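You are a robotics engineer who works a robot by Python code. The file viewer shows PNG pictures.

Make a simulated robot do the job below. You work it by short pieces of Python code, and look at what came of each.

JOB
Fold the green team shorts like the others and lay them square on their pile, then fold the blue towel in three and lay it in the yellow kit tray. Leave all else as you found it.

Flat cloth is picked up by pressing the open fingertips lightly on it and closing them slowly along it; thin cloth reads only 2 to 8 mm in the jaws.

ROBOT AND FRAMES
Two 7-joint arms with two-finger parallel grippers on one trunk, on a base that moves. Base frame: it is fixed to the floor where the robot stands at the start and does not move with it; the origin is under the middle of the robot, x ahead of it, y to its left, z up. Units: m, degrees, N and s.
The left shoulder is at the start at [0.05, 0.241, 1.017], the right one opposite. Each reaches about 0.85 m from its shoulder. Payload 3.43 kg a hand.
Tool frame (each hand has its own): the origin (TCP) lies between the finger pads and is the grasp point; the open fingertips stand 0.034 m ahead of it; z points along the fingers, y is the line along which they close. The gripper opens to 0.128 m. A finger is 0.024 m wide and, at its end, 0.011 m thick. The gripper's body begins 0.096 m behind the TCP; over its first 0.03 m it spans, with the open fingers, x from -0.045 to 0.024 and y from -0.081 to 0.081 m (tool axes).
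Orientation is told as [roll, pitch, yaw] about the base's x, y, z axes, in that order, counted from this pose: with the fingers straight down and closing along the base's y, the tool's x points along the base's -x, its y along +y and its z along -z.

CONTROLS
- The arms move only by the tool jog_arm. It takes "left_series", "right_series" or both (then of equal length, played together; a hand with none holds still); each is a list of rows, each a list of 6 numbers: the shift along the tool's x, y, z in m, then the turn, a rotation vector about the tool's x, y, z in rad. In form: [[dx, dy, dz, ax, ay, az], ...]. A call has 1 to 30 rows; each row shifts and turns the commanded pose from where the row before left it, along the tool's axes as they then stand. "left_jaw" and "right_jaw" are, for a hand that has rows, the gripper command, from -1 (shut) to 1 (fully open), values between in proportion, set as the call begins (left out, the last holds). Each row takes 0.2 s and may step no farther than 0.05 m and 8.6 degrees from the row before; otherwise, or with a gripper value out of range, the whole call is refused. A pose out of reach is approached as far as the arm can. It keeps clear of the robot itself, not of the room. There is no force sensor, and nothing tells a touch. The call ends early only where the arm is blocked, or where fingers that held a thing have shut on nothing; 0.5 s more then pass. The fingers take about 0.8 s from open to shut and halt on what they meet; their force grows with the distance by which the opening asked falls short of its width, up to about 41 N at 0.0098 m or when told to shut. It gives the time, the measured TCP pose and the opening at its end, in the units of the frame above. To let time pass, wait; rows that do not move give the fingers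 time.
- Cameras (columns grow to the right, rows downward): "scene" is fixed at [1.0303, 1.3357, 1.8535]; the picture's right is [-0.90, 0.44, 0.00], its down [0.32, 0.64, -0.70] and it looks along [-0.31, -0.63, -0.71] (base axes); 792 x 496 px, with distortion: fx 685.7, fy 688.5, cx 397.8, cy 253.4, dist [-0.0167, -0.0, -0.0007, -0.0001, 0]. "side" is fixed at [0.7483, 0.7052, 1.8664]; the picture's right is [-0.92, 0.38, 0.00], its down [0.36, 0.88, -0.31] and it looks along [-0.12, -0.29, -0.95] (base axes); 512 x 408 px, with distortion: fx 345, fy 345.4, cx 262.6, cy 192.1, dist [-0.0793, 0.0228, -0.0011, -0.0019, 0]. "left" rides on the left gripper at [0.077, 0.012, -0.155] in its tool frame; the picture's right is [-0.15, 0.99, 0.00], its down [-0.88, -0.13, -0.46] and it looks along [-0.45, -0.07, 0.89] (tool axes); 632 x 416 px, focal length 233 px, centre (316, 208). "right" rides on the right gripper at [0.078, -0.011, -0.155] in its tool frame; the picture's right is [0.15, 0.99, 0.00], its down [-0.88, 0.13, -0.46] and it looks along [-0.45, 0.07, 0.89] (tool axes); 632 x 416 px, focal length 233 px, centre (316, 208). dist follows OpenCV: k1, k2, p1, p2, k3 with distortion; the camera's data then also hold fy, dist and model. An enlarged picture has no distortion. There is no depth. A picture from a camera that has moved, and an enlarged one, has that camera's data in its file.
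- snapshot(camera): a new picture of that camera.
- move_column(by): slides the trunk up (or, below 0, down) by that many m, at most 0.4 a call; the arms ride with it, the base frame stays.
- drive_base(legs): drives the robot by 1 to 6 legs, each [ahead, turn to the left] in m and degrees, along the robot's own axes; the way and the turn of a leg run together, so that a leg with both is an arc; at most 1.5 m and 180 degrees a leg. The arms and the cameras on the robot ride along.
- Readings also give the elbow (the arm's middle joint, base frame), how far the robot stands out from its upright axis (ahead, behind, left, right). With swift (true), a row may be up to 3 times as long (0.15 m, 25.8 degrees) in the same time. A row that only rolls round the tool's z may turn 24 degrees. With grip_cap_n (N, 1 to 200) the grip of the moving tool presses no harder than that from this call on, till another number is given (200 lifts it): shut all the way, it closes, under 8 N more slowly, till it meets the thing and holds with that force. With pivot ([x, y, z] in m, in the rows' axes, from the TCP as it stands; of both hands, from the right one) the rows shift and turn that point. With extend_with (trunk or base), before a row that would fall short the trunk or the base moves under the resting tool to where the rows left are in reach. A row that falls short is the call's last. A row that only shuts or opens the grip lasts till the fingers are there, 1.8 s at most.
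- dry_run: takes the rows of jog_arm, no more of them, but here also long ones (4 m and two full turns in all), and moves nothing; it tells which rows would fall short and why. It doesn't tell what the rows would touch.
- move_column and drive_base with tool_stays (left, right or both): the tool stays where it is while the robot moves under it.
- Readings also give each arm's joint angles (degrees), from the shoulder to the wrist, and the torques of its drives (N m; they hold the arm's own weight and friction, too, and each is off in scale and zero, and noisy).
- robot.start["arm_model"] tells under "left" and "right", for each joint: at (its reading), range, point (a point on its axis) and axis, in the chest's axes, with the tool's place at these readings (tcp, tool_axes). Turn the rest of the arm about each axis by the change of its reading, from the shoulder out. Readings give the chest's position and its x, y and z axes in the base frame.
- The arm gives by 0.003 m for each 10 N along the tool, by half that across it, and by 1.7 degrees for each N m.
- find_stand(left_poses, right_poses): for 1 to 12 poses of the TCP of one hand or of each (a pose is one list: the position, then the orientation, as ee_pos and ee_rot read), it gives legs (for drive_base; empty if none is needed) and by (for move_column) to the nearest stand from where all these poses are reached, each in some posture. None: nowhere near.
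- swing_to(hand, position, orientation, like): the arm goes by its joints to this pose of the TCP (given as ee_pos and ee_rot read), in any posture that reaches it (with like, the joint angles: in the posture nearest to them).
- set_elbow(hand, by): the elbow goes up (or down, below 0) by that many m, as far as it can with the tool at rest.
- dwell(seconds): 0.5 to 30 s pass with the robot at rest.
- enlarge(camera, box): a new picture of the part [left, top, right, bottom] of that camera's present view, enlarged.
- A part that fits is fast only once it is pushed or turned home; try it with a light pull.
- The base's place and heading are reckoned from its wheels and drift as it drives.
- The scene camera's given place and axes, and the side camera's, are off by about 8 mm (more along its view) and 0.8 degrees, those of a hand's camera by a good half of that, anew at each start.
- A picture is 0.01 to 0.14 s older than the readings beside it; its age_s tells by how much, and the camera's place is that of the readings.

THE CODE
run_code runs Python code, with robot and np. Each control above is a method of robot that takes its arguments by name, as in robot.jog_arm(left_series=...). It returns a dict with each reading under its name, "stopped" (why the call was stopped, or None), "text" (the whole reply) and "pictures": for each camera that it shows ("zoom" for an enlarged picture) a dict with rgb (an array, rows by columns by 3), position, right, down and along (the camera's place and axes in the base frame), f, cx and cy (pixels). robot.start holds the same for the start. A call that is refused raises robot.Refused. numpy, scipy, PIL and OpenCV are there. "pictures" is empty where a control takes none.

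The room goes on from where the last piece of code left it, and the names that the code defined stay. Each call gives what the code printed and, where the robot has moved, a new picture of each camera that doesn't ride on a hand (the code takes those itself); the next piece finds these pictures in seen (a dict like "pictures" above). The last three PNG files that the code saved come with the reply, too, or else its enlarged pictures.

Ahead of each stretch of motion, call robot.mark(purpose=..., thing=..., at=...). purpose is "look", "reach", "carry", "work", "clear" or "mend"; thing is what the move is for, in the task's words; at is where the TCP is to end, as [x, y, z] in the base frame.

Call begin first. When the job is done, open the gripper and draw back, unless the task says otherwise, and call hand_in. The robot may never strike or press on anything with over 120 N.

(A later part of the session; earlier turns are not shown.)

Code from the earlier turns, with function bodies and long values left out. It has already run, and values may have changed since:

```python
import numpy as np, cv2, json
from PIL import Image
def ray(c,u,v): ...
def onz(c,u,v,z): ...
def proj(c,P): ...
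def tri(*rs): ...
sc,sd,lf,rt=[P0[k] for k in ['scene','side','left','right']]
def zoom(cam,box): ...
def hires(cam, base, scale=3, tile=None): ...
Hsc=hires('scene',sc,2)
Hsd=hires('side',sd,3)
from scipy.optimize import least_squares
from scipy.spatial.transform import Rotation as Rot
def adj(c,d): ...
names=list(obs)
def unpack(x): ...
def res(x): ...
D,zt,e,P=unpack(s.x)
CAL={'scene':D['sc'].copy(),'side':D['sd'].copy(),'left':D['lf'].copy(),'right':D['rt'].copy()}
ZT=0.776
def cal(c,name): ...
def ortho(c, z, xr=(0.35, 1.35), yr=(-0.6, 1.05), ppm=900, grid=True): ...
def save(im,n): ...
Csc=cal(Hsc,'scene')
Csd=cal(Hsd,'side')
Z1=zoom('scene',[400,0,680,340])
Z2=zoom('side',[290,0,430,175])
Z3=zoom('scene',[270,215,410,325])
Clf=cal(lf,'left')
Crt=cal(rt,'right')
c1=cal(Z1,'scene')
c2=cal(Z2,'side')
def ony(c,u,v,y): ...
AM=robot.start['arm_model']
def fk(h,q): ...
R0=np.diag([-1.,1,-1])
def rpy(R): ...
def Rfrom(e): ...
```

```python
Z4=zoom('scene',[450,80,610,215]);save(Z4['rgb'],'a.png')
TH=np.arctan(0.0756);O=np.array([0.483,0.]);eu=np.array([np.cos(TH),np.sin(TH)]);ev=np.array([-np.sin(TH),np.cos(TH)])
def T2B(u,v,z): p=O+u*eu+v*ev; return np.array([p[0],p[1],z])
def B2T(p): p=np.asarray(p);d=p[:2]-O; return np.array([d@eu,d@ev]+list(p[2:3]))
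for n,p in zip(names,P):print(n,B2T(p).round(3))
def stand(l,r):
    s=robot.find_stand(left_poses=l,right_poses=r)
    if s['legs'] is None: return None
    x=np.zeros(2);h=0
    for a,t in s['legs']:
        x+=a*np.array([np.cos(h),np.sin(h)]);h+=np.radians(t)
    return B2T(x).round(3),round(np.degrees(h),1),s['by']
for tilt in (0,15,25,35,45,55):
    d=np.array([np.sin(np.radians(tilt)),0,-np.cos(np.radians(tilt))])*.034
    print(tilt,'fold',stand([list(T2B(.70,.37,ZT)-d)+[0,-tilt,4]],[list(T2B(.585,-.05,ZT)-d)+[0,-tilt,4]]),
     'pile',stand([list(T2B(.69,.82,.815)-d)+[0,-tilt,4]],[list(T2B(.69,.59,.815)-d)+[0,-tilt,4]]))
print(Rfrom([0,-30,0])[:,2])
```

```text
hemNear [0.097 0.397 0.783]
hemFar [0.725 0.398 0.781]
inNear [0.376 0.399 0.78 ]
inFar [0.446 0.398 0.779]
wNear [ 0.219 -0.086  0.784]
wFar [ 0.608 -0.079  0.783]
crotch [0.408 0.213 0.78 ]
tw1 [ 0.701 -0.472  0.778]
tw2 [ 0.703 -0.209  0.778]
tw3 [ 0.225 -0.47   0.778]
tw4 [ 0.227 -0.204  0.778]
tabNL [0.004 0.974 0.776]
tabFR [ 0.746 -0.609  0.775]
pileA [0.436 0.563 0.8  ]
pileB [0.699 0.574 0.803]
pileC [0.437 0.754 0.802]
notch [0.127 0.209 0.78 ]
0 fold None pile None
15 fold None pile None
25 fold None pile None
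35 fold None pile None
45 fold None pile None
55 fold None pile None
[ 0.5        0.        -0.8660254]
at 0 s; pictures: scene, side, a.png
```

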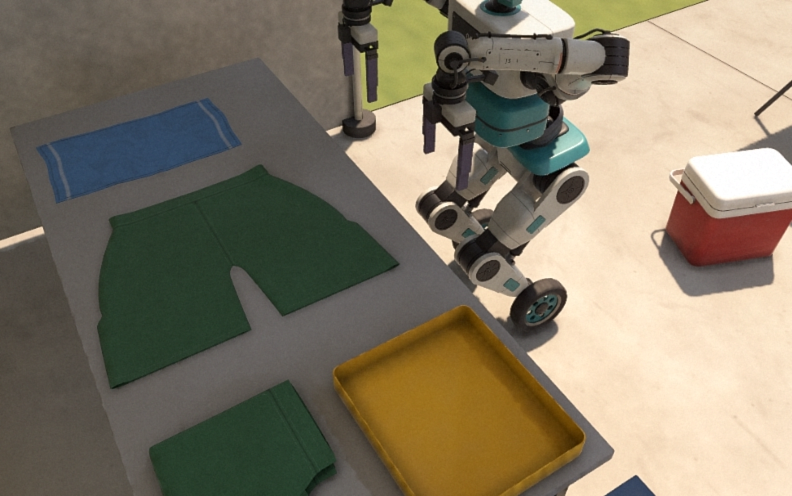

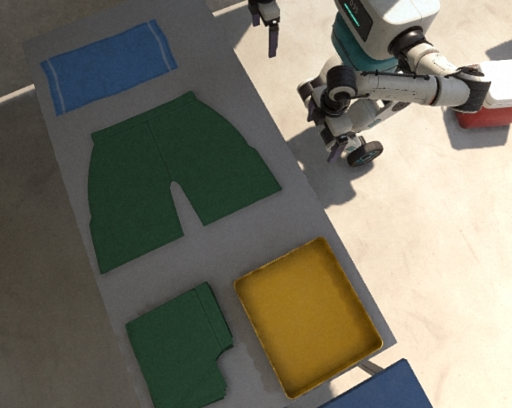

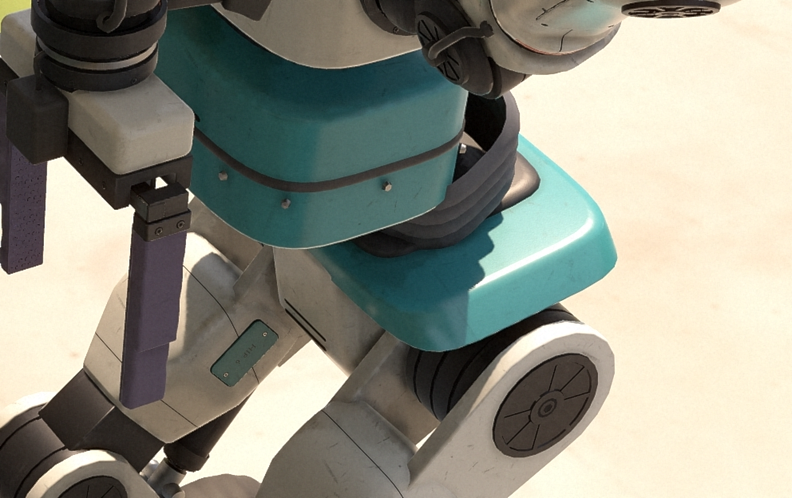

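```python
S=robot.start
def pose(h,s=None):
    s=s or S; return np.array(s[h+'_ee_pos'],float),Rfrom(s[h+'_ee_rot'])
def rows_from(p,R,poses):
    out=[]
    for q,Q in poses:
        out.append(list(R.T@(q-p))+list(Rot.from_matrix(R.T@Q).as_rotvec()));p,R=q,Q
    return [[float(x) for x in r] for r in out]
r=robot.dry_run(left_series=rows_from(*pose('left'),[(np.array([.70,.25,.70]),Rfrom([0,-20,0]))]))
print(r)
for z in (0.81,0.69):
  for tilt in (0,20,35,50):
    ok=None
    for x in np.arange(.56,.92,.02):
        r=robot.dry_run(left_series=rows_from(*pose('left'),[(np.array([x,.22,z]),Rfrom([0,-tilt,0]))]))
        if 'short' in r['text'] and 'no row' not in r['text'].lower(): 
            print(z,tilt,round(x,2),r['text'][:200]);break
```

```text
{'stopped': None, 'text': 'left hand would fall short: row 1 (row 1: joint 1, 2 at its end (1 is at the shoulder); short by 0.124 m and 5.0 degrees; another posture of the arm reaches the last pose; with extend_with the robot looks for a place from which the rows are in reach)', 'left hand would fall short': 'row 1 (row 1: joint 1, 2 at its end (1 is at the shoulder); short by 0.124 m and 5.0 degrees; another posture of the arm reaches the last pose; with extend_with the robot looks for a place from which the rows are in reach)', 'pictures': {}}
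0.81 0 0.56 left hand would fall short: row 1 (row 1: joint 1, 2 at its end (1 is at the shoulder); short by 0.024 m and 0.0 degrees; another posture of the arm reaches the last pose; with extend_with the robot l
0.81 20 0.62 left hand would fall short: row 1 (row 1: joint 1, 2 at its end (1 is at the shoulder); short by 0.01 m and 0.0 degrees; another posture of the arm reaches the last pose; with extend_with the robot lo
0.81 35 0.66 left hand would fall short: row 1 (row 1: joint 1, 2 at its end (1 is at the shoulder); short by 0.007 m and 1.0 degrees; another posture of the arm reaches the last pose; with extend_with the robot l
0.81 50 0.68 left hand would fall short: row 1 (row 1: joint 1, 2 at its end (1 is at the shoulder); short by 0.006 m and 1.0 degrees; another posture of the arm reaches the last pose; with extend_with the robot l
0.69 0 0.56 left hand would fall short: row 1 (row 1: joint 1, 2 at its end (1 is at the shoulder); short by 0.076 m and 0.0 degrees; another posture of the arm reaches the last pose; with extend_with the robot l
0.69 20 0.56 left hand would fall short: row 1 (row 1: joint 1, 2 at its end (1 is at the shoulder); short by 0.024 m and 1.0 degrees; another posture of the arm reaches the last pose; with extend_with the robot l
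0.69 35 0.56 left hand would fall short: row 1 (row 1: joint 1, 2 at its end (1 is at the shoulder); short by 0.014 m and 1.0 degrees; another posture of the arm reaches the last pose; with extend_with the robot l
0.69 50 0.56 left hand would fall short: row 1 (row 1: joint 1, 2 at its end (1 is at the shoulder); short by 0.026 m and 3.0 degrees; another posture of the arm reaches the last pose; with extend_with the robot l
at 0 s; pictures: scene, side
```

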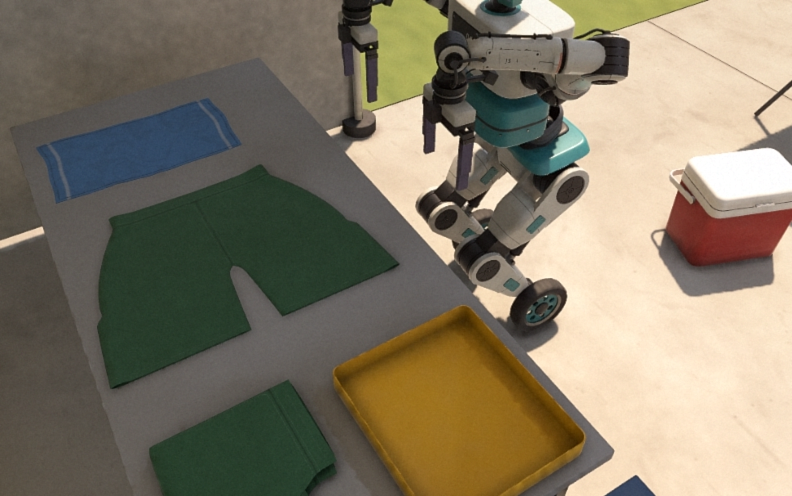

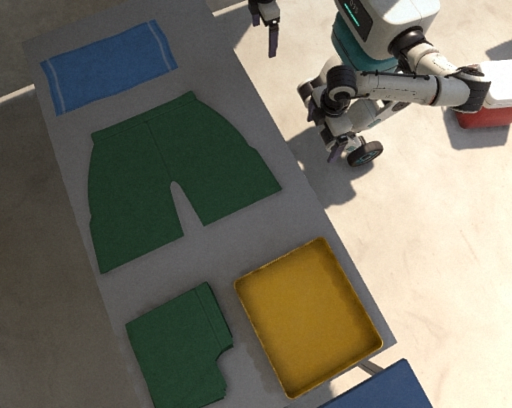

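```python
for z in (0.81,0.69):
  for tilt in (0,20,35,50):
    for x in np.arange(.56,.92,.01):
        r=robot.dry_run(right_series=rows_from(*pose('right'),[(np.array([x,-.22,z]),Rfrom([0,-tilt,0]))]))
        if 'right hand would fall short' in r: 
            w=np.array([x,-.22,z])-Rfrom([0,-tilt,0])[:,2]*.236-[.05,-.241,1.017]
            print(z,tilt,round(x,2),round(np.linalg.norm(w),3),r['text'][:260]);break
print(r)
def ik(h,p,R,q0,w=1e-3,margin=5,extra=None):
    rg=np.array(AM[h]['range'],float);lo,hi=rg[:,0]+margin,rg[:,1]-margin
    q0=np.array(q0,float)
    def f(q):
        pp,RR,pts=fk(h,q)
        r=[(pp-p)*10,Rot.from_matrix(RR@R.T).as_rotvec()*2,np.radians(q-q0)*w]
        if extra: r.append(extra(q,pts))
        return np.concatenate(r)
    s=least_squares(f,np.clip(q0,lo+.01,hi-.01),bounds=(lo,hi),x_scale=50)
    return s.x,np.linalg.norm(s.fun[:3])/10,np.degrees(np.linalg.norm(s.fun[3:6])/2)
rng=np.random.default_rng(0)
for h,y in (('left',.24),('right',-.24)):
  for i in range(14):
    rg=np.array(AM[h]['range']);q,e,a=ik(h,np.array([.5,y,-.15]),Rfrom([0,-15,0]),rng.uniform(rg[:,0],rg[:,1]))
    if e<1e-3:print(h,q.round(0),fk(h,q)[2][3].round(2))
```

```text
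0.81 0 0.67 0.621 right hand would fall short: row 1 (row 1: joint 7 at its end (1 is at the shoulder); short by 0.014 m and 0.0 degrees; no clear posture reaches the last pose from here; it does with the base 0.1 m ahead and 0.0 to the left; it does with the tool turned by [0.
0.81 20 0.75 0.62 right hand would fall short: row 1 (row 1: joint 7 at its end (1 is at the shoulder); short by 0.014 m and 1.0 degrees; no clear posture reaches the last pose from here; it does with the base 0.1 m ahead and 0.0 to the left; it does with the tool turned by [0.
0.81 35 0.8 0.615 right hand would fall short: row 1 (row 1: joint 7 at its end (1 is at the shoulder); short by 0.005 m and 0.0 degrees; no clear posture reaches the last pose from here; it does with the base 0.1 m ahead and 0.0 to the left; it does with the tool turned by [0.
0.81 50 0.85 0.622 right hand would fall short: row 1 (row 1: the arm is stretched; short by 0.017 m and 2.0 degrees; no clear posture reaches the last pose from here; it does with the base 0.1 m ahead and 0.0 to the left; with extend_with the robot looks for a place from which 
0.69 0 0.66 0.617 right hand would fall short: row 1 (row 1: joint 7 at its end (1 is at the shoulder); short by 0.009 m and 0.0 degrees; the last pose is in reach with the trunk moved by -0.05 m; with extend_with the robot looks for a place from which the rows are in reach)
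0.69 20 0.74 0.619 right hand would fall short: row 1 (row 1: joint 7 at its end (1 is at the shoulder); short by 0.012 m and 0.0 degrees; the last pose is in reach with the trunk moved by -0.05 m; with extend_with the robot looks for a place from which the rows are in reach)
0.69 35 0.79 0.62 right hand would fall short: row 1 (row 1: the arm is stretched; short by 0.013 m and 1.0 degrees; the last pose is in reach with the trunk moved by -0.05 m; with extend_with the robot looks for a place from which the rows are in reach)
0.69 50 0.56 0.374 right hand would fall short: row 1 (row 1: joint 5 at its end (1 is at the shoulder); short by 0.003 m and 1.0 degrees; another posture of the arm reaches the last pose; with extend_with the robot looks for a place from which the rows are in reach)
{'stopped': None, 'text': 'right hand would fall short: row 1 (row 1: joint 5 at its end (1 is at the shoulder); short by 0.003 m and 1.0 degrees; another posture of the arm reaches the last pose; with extend_with the robot looks for a place from which the rows are in reach)', 'right hand would fall short': 'row 1 (row 1: joint 5 at its end (1 is at the shoulder); short by 0.003 m and 1.0 degrees; another posture of the arm reaches the last pose; with extend_with the robot looks for a place from which the rows are in reach)', 'pictures': {}}
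left [  70.   44.  -49.  107. -110.  110. -130.] [ 0.27  0.45 -0.07]
left [  82.   49.  -66.  107. -102.  101. -127.] [ 0.27  0.46 -0.02]
left [ -40.  142.   38.  107.  -68.   57. -131.] [0.22 0.42 0.18]
left [  70.   44.  -49.  107.   70. -110.   50.] [ 0.27  0.45 -0.07]
left [-40. 142.  38. 107. 112. -57.  49.] [0.22 0.42 0.18]
left [ 114.   51. -106.  107.  -87.   79. -125.] [0.24 0.47 0.08]
left [  70.   44.  -49.  107.   70. -110.   50.] [ 0.27  0.45 -0.07]
right [  70.   44.  -49.  107.   70. -110.   50.] [ 0.27 -0.45 -0.07]
right [  70.   44.  -49.  107.   70. -110.   50.] [ 0.27 -0.45 -0.07]
right [-61. 130.  67. 107.  95. -76.  54.] [ 0.24 -0.47  0.1 ]
at 0 s; pictures: scene, side
```

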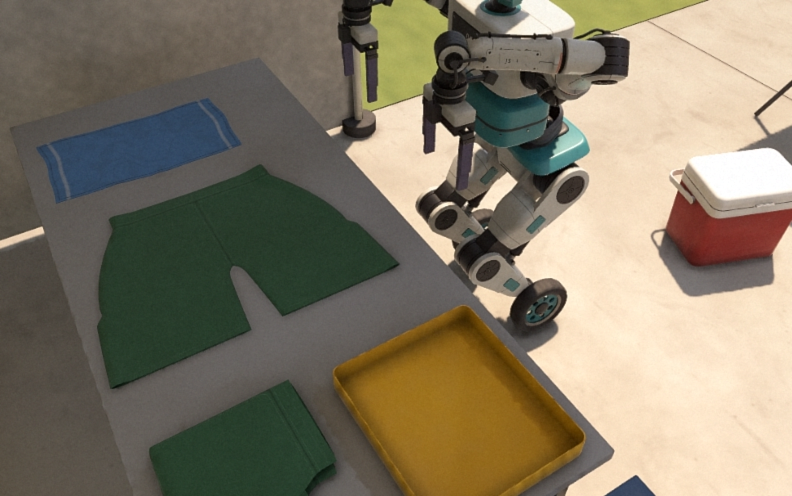

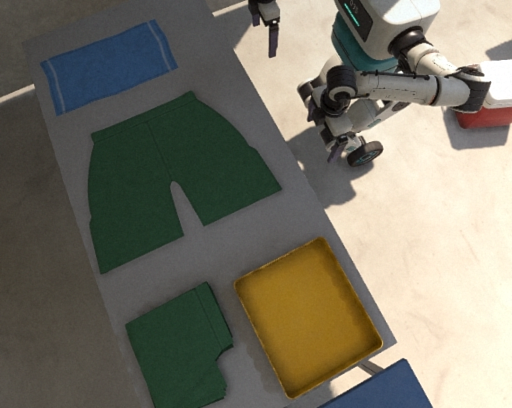

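```python
robot.mark(purpose='reach',thing='green team shorts',at=[0.426,0.362,1.127])
S=robot.move_column(by=0.12);print(S['text'])
Z4=zoom('scene',[420,30,640,300]);save(Z4['rgb'],'a.png')
Z5=zoom('side',[280,0,440,175]);save(Z5['rgb'],'b.png')
```

```text
time: 2.0
left_ee_pos: [0.426, 0.3617, 1.126]
left_ee_rot: [0.0, 0.0, 0.1]
left_width: 0.128
left_joint angles: [-22.0, 131.5, 34.5, 91.6, 128.1, -93.8, 23.5]
left_joint torques: [9.0, 7.3, 5.28, -3.72, 0.07, -0.14, -0.05]
left_elbow: [0.146, 0.466, 1.33]
right_ee_pos: [0.4381, -0.0449, 1.1059]
right_ee_rot: [0.0, 0.0, 0.1]
right_width: 0.128
right_joint angles: [121.0, 16.9, -94.5, 83.9, -60.9, 97.7, -112.3]
right_joint torques: [14.45, 1.86, 4.54, -0.84, 0.39, 0.15, -0.13]
right_elbow: [0.31, -0.312, 1.292]
trunk travel left (down, up): [-0.308, 0.093]
robot x, y, heading: [-0.0017, -0.0002, -0.0]
stands out: [0.48, 0.28, 0.54, 0.37]
chest position: [0.0002, 0.0, 1.1376]
chest axes: [[1.0, 0.0, -0.0002], [0.0, 1.0, 0.0], [0.0002, 0.0, 1.0]]
at 2 s; pictures: scene, side, a.png, b.png
```

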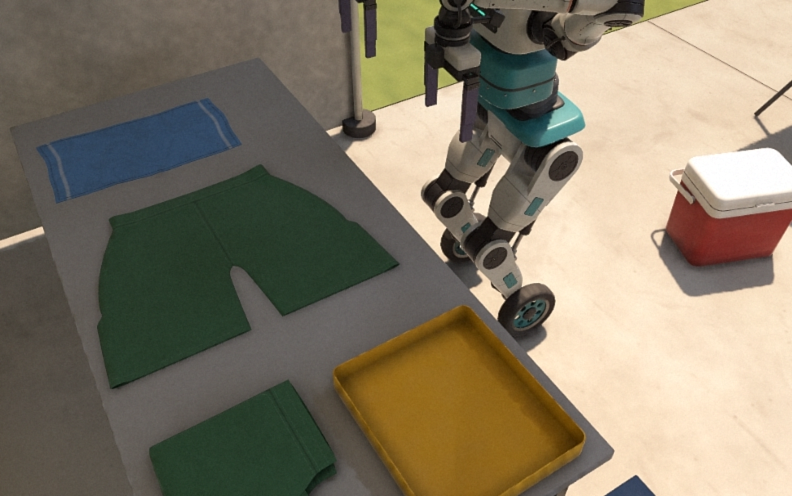

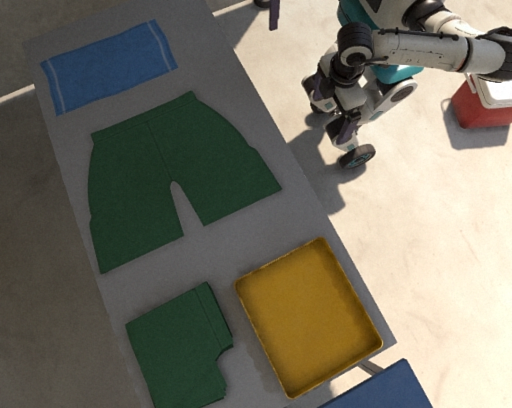

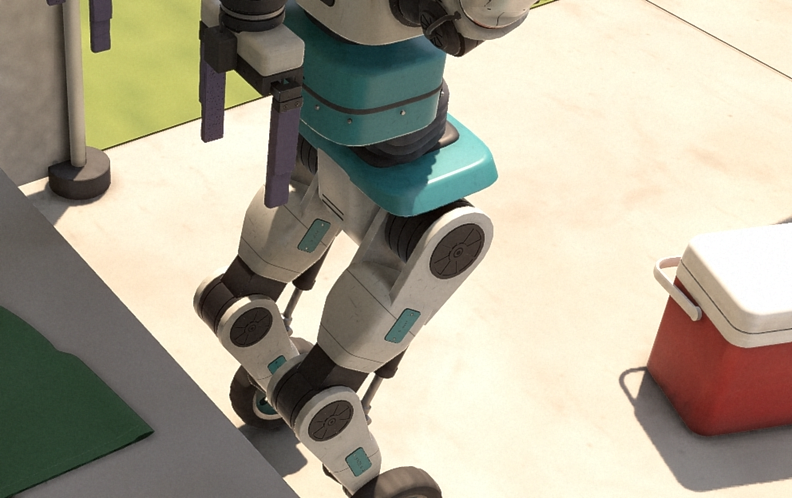

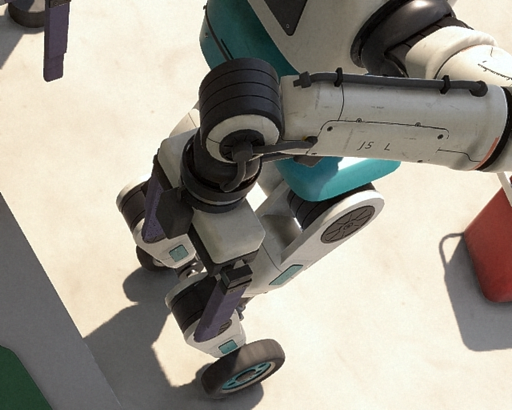

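```python
c4=cal(Z4,'scene');c5=cal(Z5,'side')
print('pelvis corner',tri(ray(c4,400,215),ray(c5,306,200)))
print('hip',tri(ray(c4,458,251),ray(c5,350,225)))
print('patch',tri(ray(c4,403,326),ray(c5,286,276)), tri(ray(c4,357,461),ray(c5,229,347)))
def vert(a,b):
    o,d=ray(c1,*a);return tri((o+[0,0,.1205],d),ray(c4,*b))
print('screws',vert((323,183),(320,108)),vert((358,203),(350,122)),vert((388,186),(403,112)))
print('belly bottom',vert((352,215),(357,147)))
print('slot',ony(c4,332,205,0),ony(c5,214,40,0))
print('knee',ony(c4,330,419,.19),ony(c4,250,327,-.1))
```

```text
pelvis corner (array([0.02182785, 0.15434157, 0.76758443]), [8.247741079069065e-05, 8.247741079054374e-05])
hip (array([-0.07076116,  0.19207697,  0.69711579]), [0.0013770445517092146, 0.001377044551709436])
patch (array([0.01228813, 0.19448502, 0.5816055 ]), [0.00027103565250897565, 0.00027103565250904716]) (array([0.04946768, 0.1893754 , 0.29036147]), [0.002133595182343663, 0.0021335951823437294])
screws (array([ 0.05704134, -0.03186339,  0.85401859]), [0.0042391773141175265, 0.004239177314117376]) (array([0.16584804, 0.20984496, 0.99393647]), [0.007605075469156475, 0.007605075469156362]) (array([-0.06131318,  0.01908463,  0.84278905]), [0.0023257718746780677, 0.0023257718746780304])
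belly bottom (array([0.06655604, 0.08480403, 0.85619834]), [0.0029050986970282507, 0.002905098697028177])
slot [0.03093451 0.         0.68973839] [0.18014416 0.         1.0122322 ]
knee [0.12266166 0.19       0.42374037] [ 0.10170725 -0.1         0.38574893]
at 2 s; pictures: none, as the robot has not moved
```

```python
print(proj(cal(seen['scene'],'scene'),np.array(S['left_ee_pos'])+[0,.075,-.034]))
for p in ([-1.2,0,1.0],[-.3,-1.0,1.0],[0.,1.6,1.0],[-2,0,1.]):
    print(p,robot.find_stand(left_poses=[p+[0,0,0]])['text'].replace('\n',' '))
for z in (.81,1.0,1.1):
  for x in np.arange(.86,1.16,.03):
    print(z,round(x,2),stand([[x,.4,z,0,0,0]],[[x,-.05,z,0,0,0]]),stand([[x,.3,z,0,0,0]],None) if False else '')
```

```text
[[465.6042438  141.10354246]]
[-1.2, 0, 1.0] legs: [[0.0, 24.4], [-0.9062, 0.0], [0.0, -24.4]] by: 0.0
[-0.3, -1.0, 1.0] legs: [[0.0, 56.3], [-1.0817, 0.0], [0.0, -56.3]] by: 0.0
[0.0, 1.6, 1.0] legs: [[0.0, -90.0], [-0.9, 0.0], [0.0, 90.0]] by: 0.0
[-2, 0, 1.0] legs: None by: None
0.81 0.86 (array([-0.171,  0.164]), np.float64(0.0), -0.1) 
0.81 0.89 (array([-0.171,  0.164]), np.float64(0.0), -0.1) 
0.81 0.92 (array([-0.171,  0.164]), np.float64(0.0), -0.1) 
0.81 0.95 None 
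0.81 0.98 None 
0.81 1.01 None 
0.81 1.04 None 
0.81 1.07 None 
0.81 1.1 None 
0.81 1.13 None 
1.0 0.86 (array([-0.171,  0.164]), np.float64(0.0), 0.0) 
1.0 0.89 (array([-0.171,  0.164]), np.float64(0.0), 0.0) 
1.0 0.92 (array([-0.171,  0.164]), np.float64(0.0), 0.0) 
1.0 0.95 None 
1.0 0.98 None 
1.0 1.01 None 
1.0 1.04 None 
1.0 1.07 None 
1.0 1.1 None 
1.0 1.13 None 
1.1 0.86 (array([-0.171,  0.164]), np.float64(0.0), 0.0) 
1.1 0.89 (array([-0.171,  0.164]), np.float64(0.0), 0.0) 
1.1 0.92 None 
1.1 0.95 None 
1.1 0.98 None 
1.1 1.01 None 
1.1 1.04 None 
1.1 1.07 None 
1.1 1.1 None 
1.1 1.13 None
at 2 s; pictures: scene, side
```

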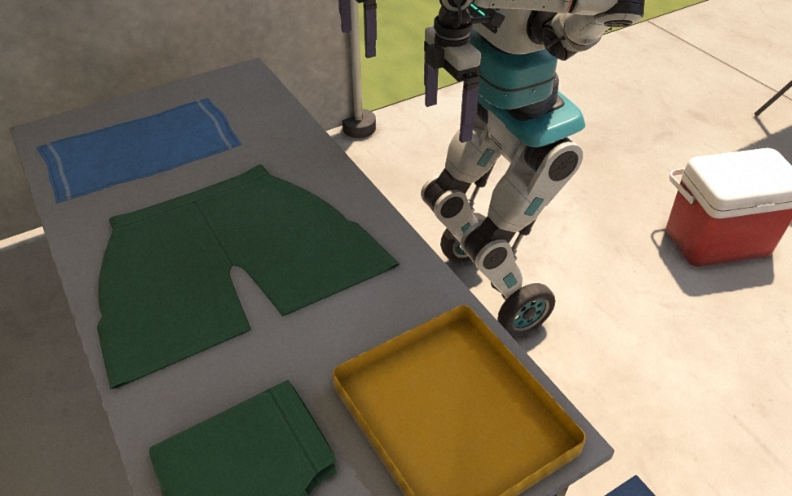

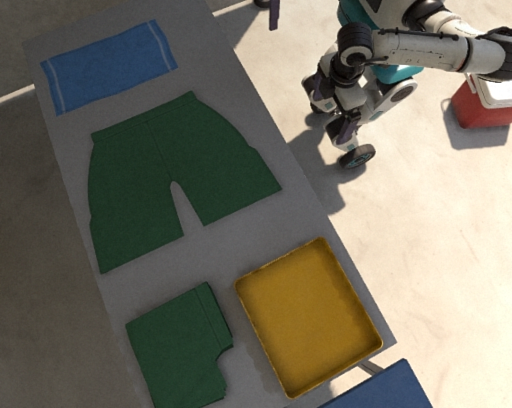

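```python
for z in (.85,1.0):
  for y in (-.375,-.3,-.225,0,.3,.45,.525,.6,.675,.75):
    out=[]
    for x in (.77,.845,.92,.995):
        s=stand([[x,y+.24,z,0,0,0]],[[x,y-.24,z,0,0,0]]); out.append(None if s is None else (s[0].tolist(),s[2]))
    print(z,y,out)
```

```text
0.85 -0.375 [([-0.2, -0.211], 0.0), ([-0.131, -0.291], 0.0), ([-0.131, -0.291], 0.0), ([-0.131, -0.291], 0.0)]
0.85 -0.3 [([-0.194, -0.136], 0.0), ([-0.131, -0.291], 0.0), ([-0.131, -0.291], 0.0), ([-0.131, -0.291], 0.0)]
0.85 -0.225 [([-0.188, -0.061], 0.0), ([-0.131, -0.291], 0.0), ([-0.131, -0.291], 0.0), ([-0.131, -0.291], 0.0)]
0.85 0 [([-0.182, 0.014], 0.0), ([-0.182, 0.014], 0.0), ([-0.182, 0.014], 0.0), None]
0.85 0.3 [([-0.177, 0.088], 0.0), ([-0.16, 0.313], 0.0), ([-0.16, 0.313], 0.0), None]
0.85 0.45 [([-0.166, 0.238], 0.0), ([-0.149, 0.462], 0.0), ([-0.149, 0.462], 0.0), None]
0.85 0.525 [([-0.16, 0.313], 0.0), ([-0.143, 0.538], 0.0), ([-0.143, 0.538], 0.0), None]
0.85 0.6 [([-0.154, 0.387], 0.0), ([-0.137, 0.612], 0.0), ([-0.137, 0.612], 0.0), None]
0.85 0.675 [([-0.149, 0.462], 0.0), ([-0.137, 0.612], 0.0), ([-0.137, 0.612], 0.0), None]
0.85 0.75 [([-0.143, 0.538], 0.0), ([-0.137, 0.612], 0.0), None, None]
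1.0 -0.375 [([-0.2, -0.211], 0.0), ([-0.131, -0.291], 0.0), ([-0.131, -0.291], 0.0), None]
1.0 -0.3 [([-0.194, -0.136], 0.0), ([-0.131, -0.291], 0.0), ([-0.131, -0.291], 0.0), ([-0.131, -0.291], 0.0)]
1.0 -0.225 [([-0.188, -0.061], 0.0), ([-0.131, -0.291], 0.0), ([-0.131, -0.291], 0.0), None]
1.0 0 [([-0.182, 0.014], 0.0), ([-0.182, 0.014], 0.0), ([-0.182, 0.014], 0.0), None]
1.0 0.3 [([-0.177, 0.088], 0.0), ([-0.16, 0.313], 0.0), ([-0.16, 0.313], 0.0), None]
1.0 0.45 [([-0.166, 0.238], 0.0), ([-0.149, 0.462], 0.0), ([-0.149, 0.462], 0.0), None]
1.0 0.525 [([-0.16, 0.313], 0.0), ([-0.143, 0.538], 0.0), ([-0.143, 0.538], 0.0), None]
1.0 0.6 [([-0.154, 0.387], 0.0), ([-0.137, 0.612], 0.0), ([-0.137, 0.612], 0.0), None]
1.0 0.675 [([-0.149, 0.462], 0.0), ([-0.137, 0.612], 0.0), None, None]
1.0 0.75 [([-0.143, 0.538], 0.0), ([-0.137, 0.612], 0.0), None, None]
at 2 s; pictures: scene, side
```

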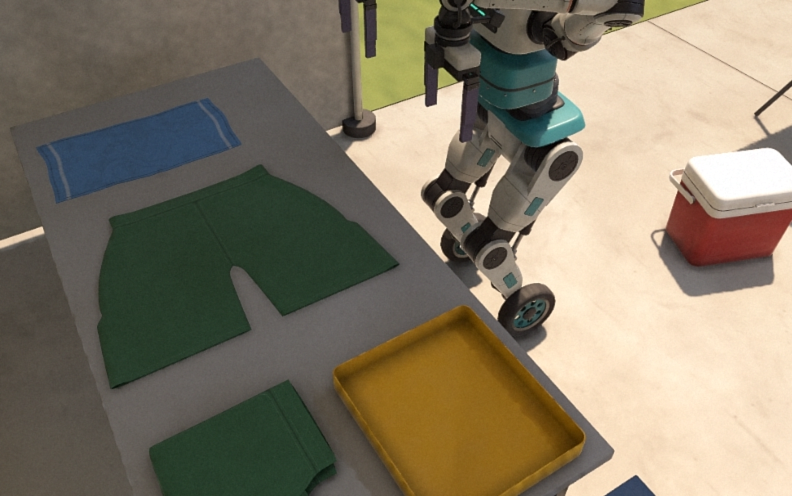

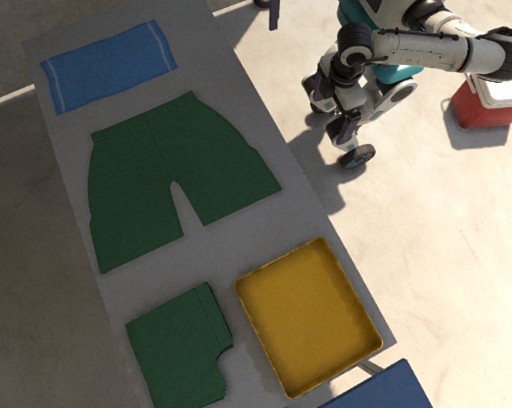

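```python
for z in (.45,.55,.65,.75,1.12,1.2):
  for y in (-.3,-.15,.15,.6):
    out=[]
    for x in (.80,.84,.88,.92,.96,1.0):
        s=stand([[x,y+.24,z,0,0,0]],[[x,y-.24,z,0,0,0]]); out.append(None if s is None else (s[0].tolist(),s[2]))
    print(z,y,out)
```

```text
0.45 -0.3 [([-0.2, -0.211], -0.3), ([-0.205, -0.285], -0.3), ([-0.205, -0.285], -0.3), None, None, None]
0.45 -0.15 [([-0.188, -0.061], -0.3), ([-0.194, -0.136], -0.3), ([-0.194, -0.136], -0.3), None, None, None]
0.45 0.15 [([-0.177, 0.088], -0.3), ([-0.171, 0.164], -0.3), ([-0.171, 0.164], -0.3), None, None, None]
0.45 0.6 [([-0.212, 0.618], -0.3), None, None, None, None, None]
0.55 -0.3 [([-0.2, -0.211], -0.2), ([-0.205, -0.285], -0.3), ([-0.205, -0.285], -0.3), ([-0.205, -0.285], -0.3), None, None]
0.55 -0.15 [([-0.188, -0.061], -0.2), ([-0.194, -0.136], -0.3), ([-0.194, -0.136], -0.3), ([-0.194, -0.136], -0.3), None, None]
0.55 0.15 [([-0.177, 0.088], -0.2), ([-0.171, 0.164], -0.3), ([-0.171, 0.164], -0.3), ([-0.171, 0.164], -0.3), None, None]
0.55 0.6 [([-0.154, 0.387], -0.2), ([-0.154, 0.387], -0.2), None, None, None, None]
0.65 -0.3 [([-0.2, -0.211], -0.1), ([-0.131, -0.291], 0.0), ([-0.131, -0.291], 0.0), ([-0.131, -0.291], 0.0), None, None]
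0.65 -0.15 [([-0.188, -0.061], -0.1), ([-0.194, -0.136], -0.2), ([-0.194, -0.136], -0.2), ([-0.194, -0.136], -0.2), None, None]
0.65 0.15 [([-0.177, 0.088], -0.1), ([-0.171, 0.164], -0.2), ([-0.171, 0.164], -0.2), ([-0.171, 0.164], -0.2), None, None]
0.65 0.6 [([-0.154, 0.387], -0.2), ([-0.154, 0.387], -0.2), ([-0.154, 0.387], -0.2), None, None, None]
0.75 -0.3 [([-0.2, -0.211], 0.0), ([-0.131, -0.291], 0.0), ([-0.131, -0.291], 0.0), ([-0.131, -0.291], 0.0), ([-0.131, -0.291], 0.0), None]
0.75 -0.15 [([-0.188, -0.061], 0.0), ([-0.194, -0.136], -0.1), ([-0.131, -0.291], 0.0), ([-0.131, -0.291], 0.0), ([-0.131, -0.291], 0.0), None]
0.75 0.15 [([-0.177, 0.088], 0.0), ([-0.171, 0.164], -0.1), ([-0.171, 0.164], -0.1), ([-0.171, 0.164], -0.1), None, None]
0.75 0.6 [([-0.143, 0.538], 0.0), ([-0.137, 0.612], 0.0), ([-0.137, 0.612], 0.0), None, None, None]
1.12 -0.3 [([-0.131, -0.291], 0.0), ([-0.131, -0.291], 0.0), ([-0.131, -0.291], 0.0), ([-0.131, -0.291], 0.0), ([-0.131, -0.291], 0.0), None]
1.12 -0.15 [([-0.131, -0.291], 0.0), ([-0.131, -0.291], 0.0), ([-0.131, -0.291], 0.0), ([-0.131, -0.291], 0.0), None, None]
1.12 0.15 [([-0.171, 0.164], 0.0), ([-0.171, 0.164], 0.0), ([-0.171, 0.164], 0.0), None, None, None]
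1.12 0.6 [([-0.137, 0.612], 0.0), ([-0.137, 0.612], 0.0), ([-0.137, 0.612], 0.0), None, None, None]
1.2 -0.3 [([-0.131, -0.291], 0.0), ([-0.131, -0.291], 0.0), ([-0.131, -0.291], 0.0), ([-0.131, -0.291], 0.0), None, None]
1.2 -0.15 [([-0.131, -0.291], 0.0), ([-0.131, -0.291], 0.0), ([-0.131, -0.291], 0.0), None, None, None]
1.2 0.15 [([-0.171, 0.164], 0.0), ([-0.171, 0.164], 0.0), None, None, None, None]
1.2 0.6 [([-0.137, 0.612], 0.0), ([-0.137, 0.612], 0.0), None, None, None, None]
at 2 s; pictures: scene, side
```

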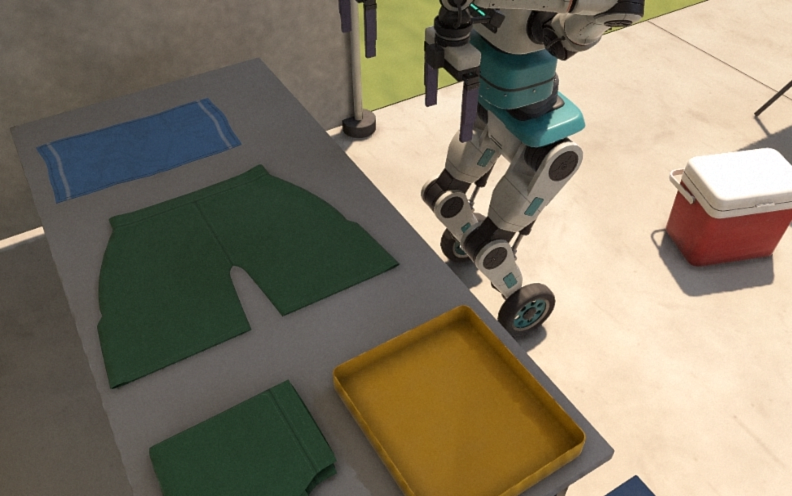

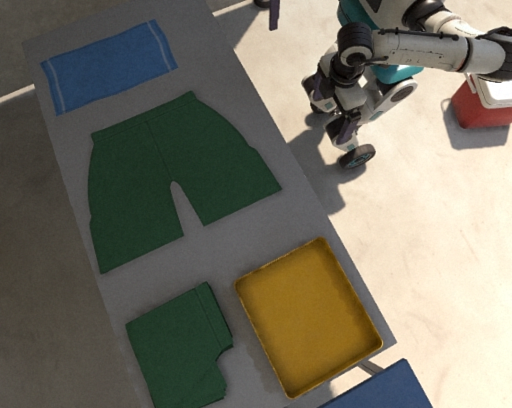

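```python
def orthoT(c,z,ur,vr,ppm=1500,st=0.05,marks=()):
    W=int((vr[1]-vr[0])*ppm);H=int((ur[1]-ur[0])*ppm)
    X,Y=np.meshgrid(np.arange(W),np.arange(H))
    u=ur[1]-Y/ppm;v=vr[1]-X/ppm
    xy=O+u[...,None]*eu+v[...,None]*ev
    Pp=np.concatenate([xy,np.full(u.shape+(1,),z)],-1).reshape(-1,3)
    uv=proj(c,Pp).reshape(H,W,2).astype(np.float32)
    uv[((Pp-c['position'])@c['along']).reshape(H,W)<0.01]=-10
    im=cv2.remap(c['rgb'],uv[...,0],uv[...,1],cv2.INTER_CUBIC)
    ov=im.copy()
    for x in np.arange(np.ceil(ur[0]/st)*st,ur[1],st):
        k=int(round((ur[1]-x)*ppm));cv2.line(ov,(0,k),(W,k),(255,255,255),1)
        for I in(im,ov):cv2.putText(I,'%.2f'%x,(2,k-2),0,.45,(255,255,0),1)
    for y in np.arange(np.ceil(vr[0]/st)*st,vr[1],st):
        k=int(round((vr[1]-y)*ppm));cv2.line(ov,(k,0),(k,H),(255,255,255),1)
        for I in(im,ov):cv2.putText(I,'%.2f'%y,(k+2,14),0,.45,(255,255,0),1)
    im=cv2.addWeighted(im,.78,ov,.22,0)
    for m in marks: cv2.drawMarker(im,(int(round((vr[1]-m[1])*ppm)),int(round((ur[1]-m[0])*ppm))),(255,0,0),cv2.MARKER_CROSS,12,1)
    return im
save(orthoT(Csd,.78,(0.03,.78),(-.52,.46),1400),'a.png')
THd=np.degrees(TH)
def RT(yaw,fwd=0,side=0):
    # table frame: yaw about z, then fingers lean toward +u (fwd) and toward +v (side)
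    return (Rot.from_euler('z',THd,degrees=True)*Rot.from_euler('x',side,degrees=True)*Rot.from_euler('y',-fwd,degrees=True)*Rot.from_euler('z',yaw,degrees=True)).as_matrix()@R0
def tip(u,v,h,yaw,fwd=0,side=0):
    R=RT(yaw,fwd,side);return T2B(u,v,ZT+h)-R[:,2]*.034,R
def tochest(pR,bu,bv,bh=0,zc=1.1376):
    Rb=Rot.from_euler('z',THd+bh,degrees=True).as_matrix();c=T2B(bu,bv,zc)
    return Rb.T@(pR[0]-c),Rb.T@pR[1]
def chk(h,pR,base,q0):
    p,R=tochest(pR,*base);q,e,a=ik(h,p,R,q0,margin=3);pts=fk(h,q)[2]
    print(h,q.round(0),'err %.3f %.1f'%(e,a),'elbow',pts[3].round(2),'wr %.3f'%np.linalg.norm(pts[5]-pts[1]));return q
qL=[110,35,-95,90,90,-90,-60];qR=S['right_joint angles']
b=(-.33,.03)
for u,hh in((.117,.10),(.117,0),(.03,.28),(0,.24)): qL=chk('left',tip(u,.37,hh,-90),b,qL)
for u,hh in((.237,.10),(.237,0),(.05,.17),(0.02,.15)): qR=chk('right',tip(u,-.062,hh,-90),b,qR)
b=(-.15,.03)
for u,hh in((.18,.29),(.45,.01)): qL=chk('left',tip(u,.37,hh,-90),b,qL)
for u,hh in((.18,.17),(.33,.01)): qR=chk('right',tip(u,-.062,hh,-90),b,qR)
```

```text
left [ 101.   64. -102.  103.   94.  -87.  -51.] err 0.000 0.0 elbow [0.2  0.51 0.02] wr 0.409
left [  90.   62. -107.  101.   87.  -73.  -51.] err 0.000 0.0 elbow [ 0.21  0.51 -0.  ] wr 0.419
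left [ 124.   70.  -93.  112.  112. -112.  -44.] err 0.000 0.0 elbow [0.16 0.53 0.07] wr 0.376
left [ 122.   77.  -94.  122.  111. -108.  -42.] err 0.000 0.0 elbow [0.13 0.54 0.05] wr 0.332
right [ 104.   13. -114.   64.  -69.   78.  -44.] err 0.000 0.0 elbow [ 0.35 -0.29  0.06] wr 0.538
right [  94.   11. -117.   61.  -73.   69.  -44.] err 0.000 0.0 elbow [ 0.36 -0.28  0.01] wr 0.546
right [ 121.   29. -110.  113.  -66.   76.  -14.] err 0.000 0.0 elbow [ 0.29 -0.37  0.14] wr 0.371
right [ 121.   29. -111.  120.  -68.   73.   -8.] err 0.000 0.0 elbow [ 0.29 -0.38  0.14] wr 0.340
left [ 136.   72. -102.  116.  117. -112.  -42.] err 0.000 0.0 elbow [0.13 0.53 0.08] wr 0.357
left [  90.   35. -110.   53.  103.  -74.  -74.] err 0.000 0.0 elbow [ 0.32  0.4  -0.  ] wr 0.565
right [ 124.   30. -109.  123.  -65.   75.   -6.] err 0.000 0.0 elbow [ 0.28 -0.38  0.15] wr 0.327
right [ 101.   19. -120.   89.  -78.   64.  -26.] err 0.000 0.0 elbow [ 0.34 -0.33  0.05] wr 0.462
at 2 s; pictures: a.png
```

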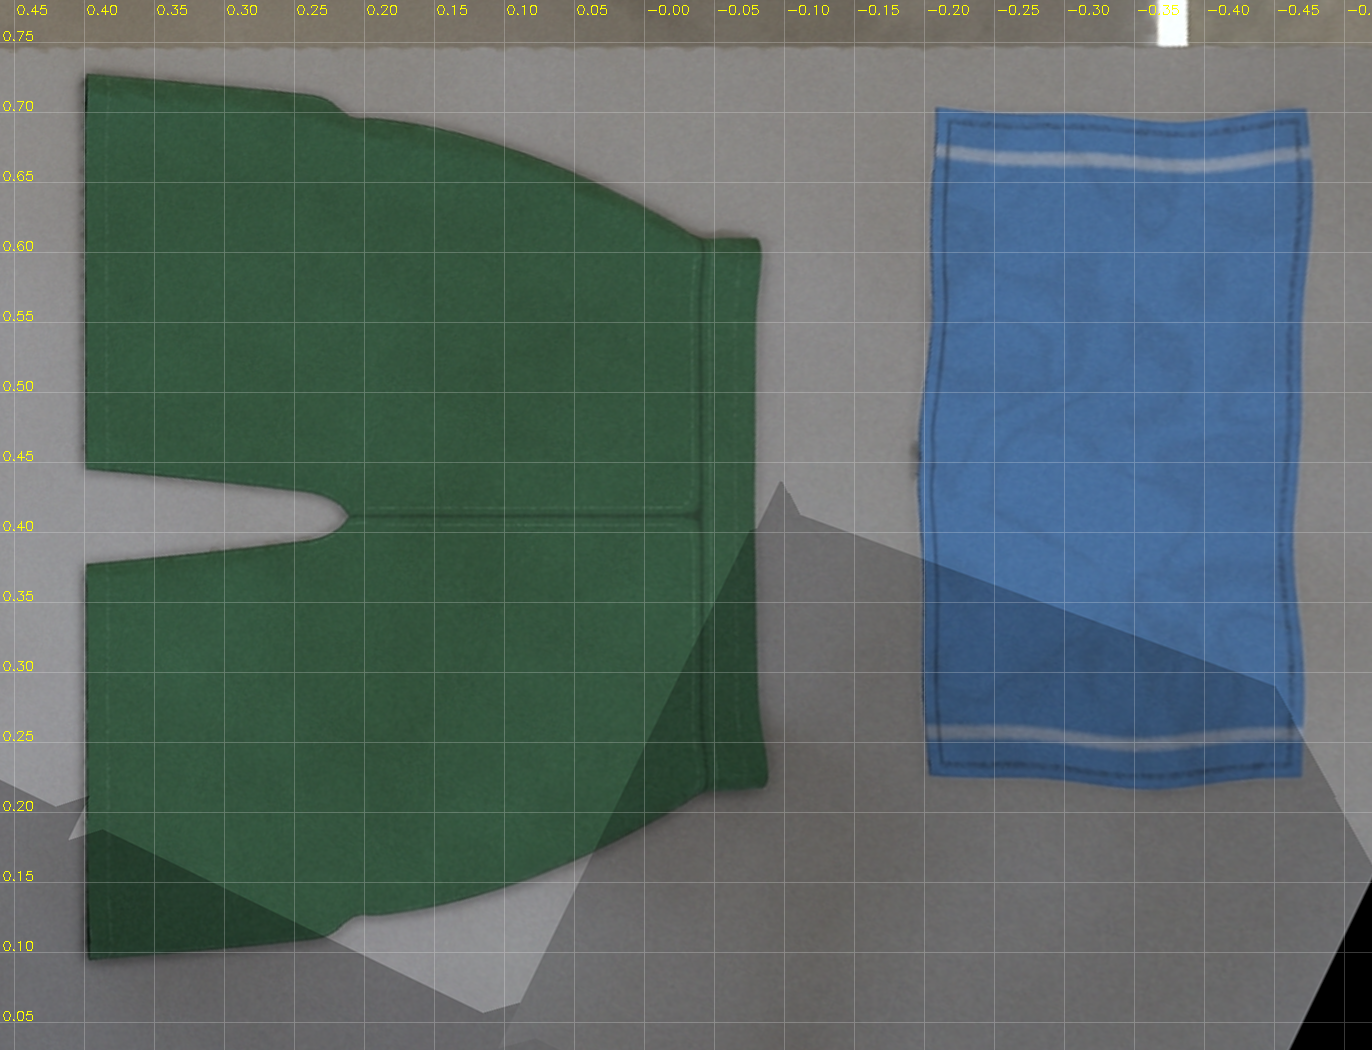

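```python
b=(-.33,.03)
qL=chk('left',tip(.117,.36,.13,-90),b,[120,50,-105,100,95,-85,-55])
q0=np.array(S['left_joint angles'])
for t in np.linspace(0,1,9):
    p,R,pts=fk('left',q0+(qL-q0)*t);print(round(t,2),(p+[0,0,1.1376]).round(3),R[:,2].round(2),pts[3].round(2))
```

```text
left [ 113.   62. -112.  104.  100.  -86.  -50.] err 0.000 0.0 elbow [0.2  0.51 0.06] wr 0.409
0.0 [0.426 0.362 1.126] [ 0.  0. -1.] [0.15 0.47 0.19]
0.12 [0.394 0.449 1.119] [ 0.06 -0.03 -1.  ] [0.08 0.5  0.17]
0.25 [0.364 0.497 1.081] [ 0.1  -0.12 -0.99] [0.04 0.52 0.13]
0.38 [0.353 0.504 1.027] [ 0.11 -0.23 -0.97] [0.03 0.54 0.08]
0.5 [0.363 0.477 0.977] [ 0.08 -0.32 -0.94] [0.04 0.55 0.03]
0.62 [0.386 0.427 0.942] [ 0.04 -0.36 -0.93] [ 0.08  0.55 -0.  ]
0.75 [0.41  0.375 0.927] [-0.01 -0.33 -0.94] [ 0.13  0.54 -0.01]
0.88 [0.43  0.338 0.927] [-0.03 -0.2  -0.98] [0.17 0.53 0.01]
1.0 [0.447 0.33  0.94 ] [-0. -0. -1.] [0.2  0.51 0.06]
at 2 s; pictures: none, as the robot has not moved
```

```python
from scipy.spatial.transform import Slerp
from scipy.interpolate import PchipInterpolator, CubicSpline
def jaw(w): return float(np.clip(2*w/.128-1,-1,1))
def brief(s=None):
    s=s or S
    x,y,hd=s['robot x, y, heading']
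    print('t',s['time'],'stopped',s['stopped'],'base',B2T([x,y]).round(3),round(hd-THd,1),'chest z',s['chest position'][2])
    for h in('left','right'):
        p,R=pose(h,s);t=B2T(p+R[:,2]*.034);t[2]-=ZT
        print(' ',h,'tip',t.round(4),'rot',s[h+'_ee_rot'],'w',s[h+'_width'],'q',s[h+'_joint angles'],'tq',s[h+'_joint torques'])
def sample(start,wps,n,ease=True,knots=None):
    ps=np.array([start[0]+start[1][:,2]*.034]+[w[0]+w[1][:,2]*.034 for w in wps]);Rs=Rot.from_matrix([start[1]]+[w[1] for w in wps])
    if knots is None:
        d=np.linalg.norm(np.diff(ps,axis=0),axis=1)+0.25*(Rs[:-1].inv()*Rs[1:]).magnitude()+1e-6
        k=np.r_[0,np.cumsum(d)]/d.sum()
    else:k=np.array(knots,float)
    k[-1]=1
    t=np.arange(1,n+1)/n
    if ease: t=0.45*t+0.55*(3*t*t-2*t**3)
    t=np.clip(t,0,1)
    Pp=PchipInterpolator(k,ps)(t);RR=Slerp(k,Rs)(t).as_matrix()
    return [(p-R[:,2]*.034,R) for p,R in zip(Pp,RR)]
CMD={}
def go(left=None,right=None,n=None,lj=None,rj=None,speed=.035,dry=False,hold=0,knots=None,ease=True,fromcmd=False,**kw):
    global S
    W={h:w for h,w in(('left',left),('right',right)) if w is not None}
    st={h:(CMD[h] if fromcmd and h in CMD else pose(h)) for h in W}
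    m=n or 2
    while True:
        ser={h:rows_from(*st[h],sample(st[h],W[h],m,ease,knots)) for h in W}
        A=np.concatenate([np.array(v) for v in ser.values()])
        if np.linalg.norm(A[:,:3],axis=1).max()<=(0.049 if n else speed) and np.degrees(np.linalg.norm(A[:,3:],axis=1).max())<=8.3:break
        m+=1
        if m>30: raise Exception('too long')
    for h in ser: ser[h]+=[[0.]*6]*hold
    args={h+'_series':v for h,v in ser.items()}
    d=robot.dry_run(**args)
    if dry or any('short' in k for k in d):
        print('DRY',m,d['text']);return None if any('short' in k for k in d) else True
    if lj is not None:args['left_jaw']=lj
    if rj is not None:args['right_jaw']=rj
    S=robot.jog_arm(**args,**kw)
    for h in W:CMD[h]=W[h][-1]
    print('rows',m);brief()
    if S['stopped']:print(S['text'])
    return S
def grip(lj=None,rj=None,rows=1,**kw):
    global S
    a={}
    if lj is not None:a.update(left_series=[[0.]*6]*rows,left_jaw=lj)
    if rj is not None:a.update(right_series=[[0.]*6]*rows,right_jaw=rj)
    S=robot.jog_arm(**a,**kw);brief();return S
def mark(p,t,pR): robot.mark(purpose=p,thing=t,at=[float(x) for x in (pR[0] if isinstance(pR,tuple) else pR)])
def snap(n): return robot.snapshot(camera=n)['pictures'][n]
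SH='green team shorts'
tl=tip(.117,.36,.11,-90);tr=tip(.236,-.058,.11,-90)
mark('reach',SH,tl)
S=robot.drive_base(legs=[[0.155,4.3]]);brief()
S=robot.swing_to(hand='left',position=[float(x) for x in tl[0]],orientation=[float(x) for x in rpy(tl[1])],like=[float(x) for x in qL]);brief()
mark('reach',SH,tr)
go(left=[tl],right=[tr],lj=jaw(.046),rj=jaw(.046))
pl,pr=snap('left'),snap('right')
save(cv2.resize(pl['rgb'],None,fx=2,fy=2,interpolation=cv2.INTER_CUBIC),'a.png');save(cv2.resize(pr['rgb'],None,fx=2,fy=2,interpolation=cv2.INTER_CUBIC),'b.png')
```

```text
t 3.7 stopped None base [-0.327  0.029] -0.0 chest z 1.1376
  left tip [0.1021 0.3908 0.3167] rot [0.0, -0.1, 4.2] w 0.128 q [-22.0, 131.6, 34.6, 91.6, 128.1, -93.9, 23.5] tq [8.52, 6.35, 5.06, -3.71, 0.01, -0.07, 0.02]
  right tip [ 0.1124 -0.0155  0.2964] rot [0.0, 0.0, 4.2] w 0.128 q [121.1, 16.9, -94.4, 83.8, -60.9, 97.8, -112.3] tq [13.67, 2.03, 4.07, -1.54, 0.32, 0.02, -0.13]
t 9.0 stopped None base [-0.327  0.029] -0.0 chest z 1.1356
  left tip [0.1177 0.3597 0.1105] rot [-0.2, 0.0, -85.4] w 0.128 q [107.6, 63.1, -108.3, 105.0, 97.1, -85.8, -49.2] tq [9.43, -3.27, 6.18, -0.98, -0.11, -0.14, 0.05]
  right tip [ 0.1127 -0.0155  0.297 ] rot [0.0, 0.0, 4.2] w 0.128 q [121.5, 16.8, -94.7, 83.5, -60.5, 97.8, -112.5] tq [13.78, 1.37, 3.89, -0.97, 0.27, -0.06, -0.09]
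rows 14
t 12.6 stopped None base [-0.324  0.031] -0.0 chest z 1.1382
  left tip [0.1169 0.36   0.11  ] rot [0.0, -0.1, -85.8] w 0.0461 q [107.2, 63.5, -108.3, 105.5, 96.6, -85.2, -49.4] tq [9.75, -2.86, 6.23, -0.76, -0.02, -0.06, 0.01]
  right tip [ 0.2365 -0.0581  0.1092] rot [0.1, -0.4, -85.9] w 0.0458 q [105.0, 12.4, -114.1, 65.4, -67.9, 78.2, -42.5] tq [16.6, 1.52, 4.07, -1.08, 0.35, 0.09, -0.13]
at 13 s; pictures: scene, side, a.png, b.png
```

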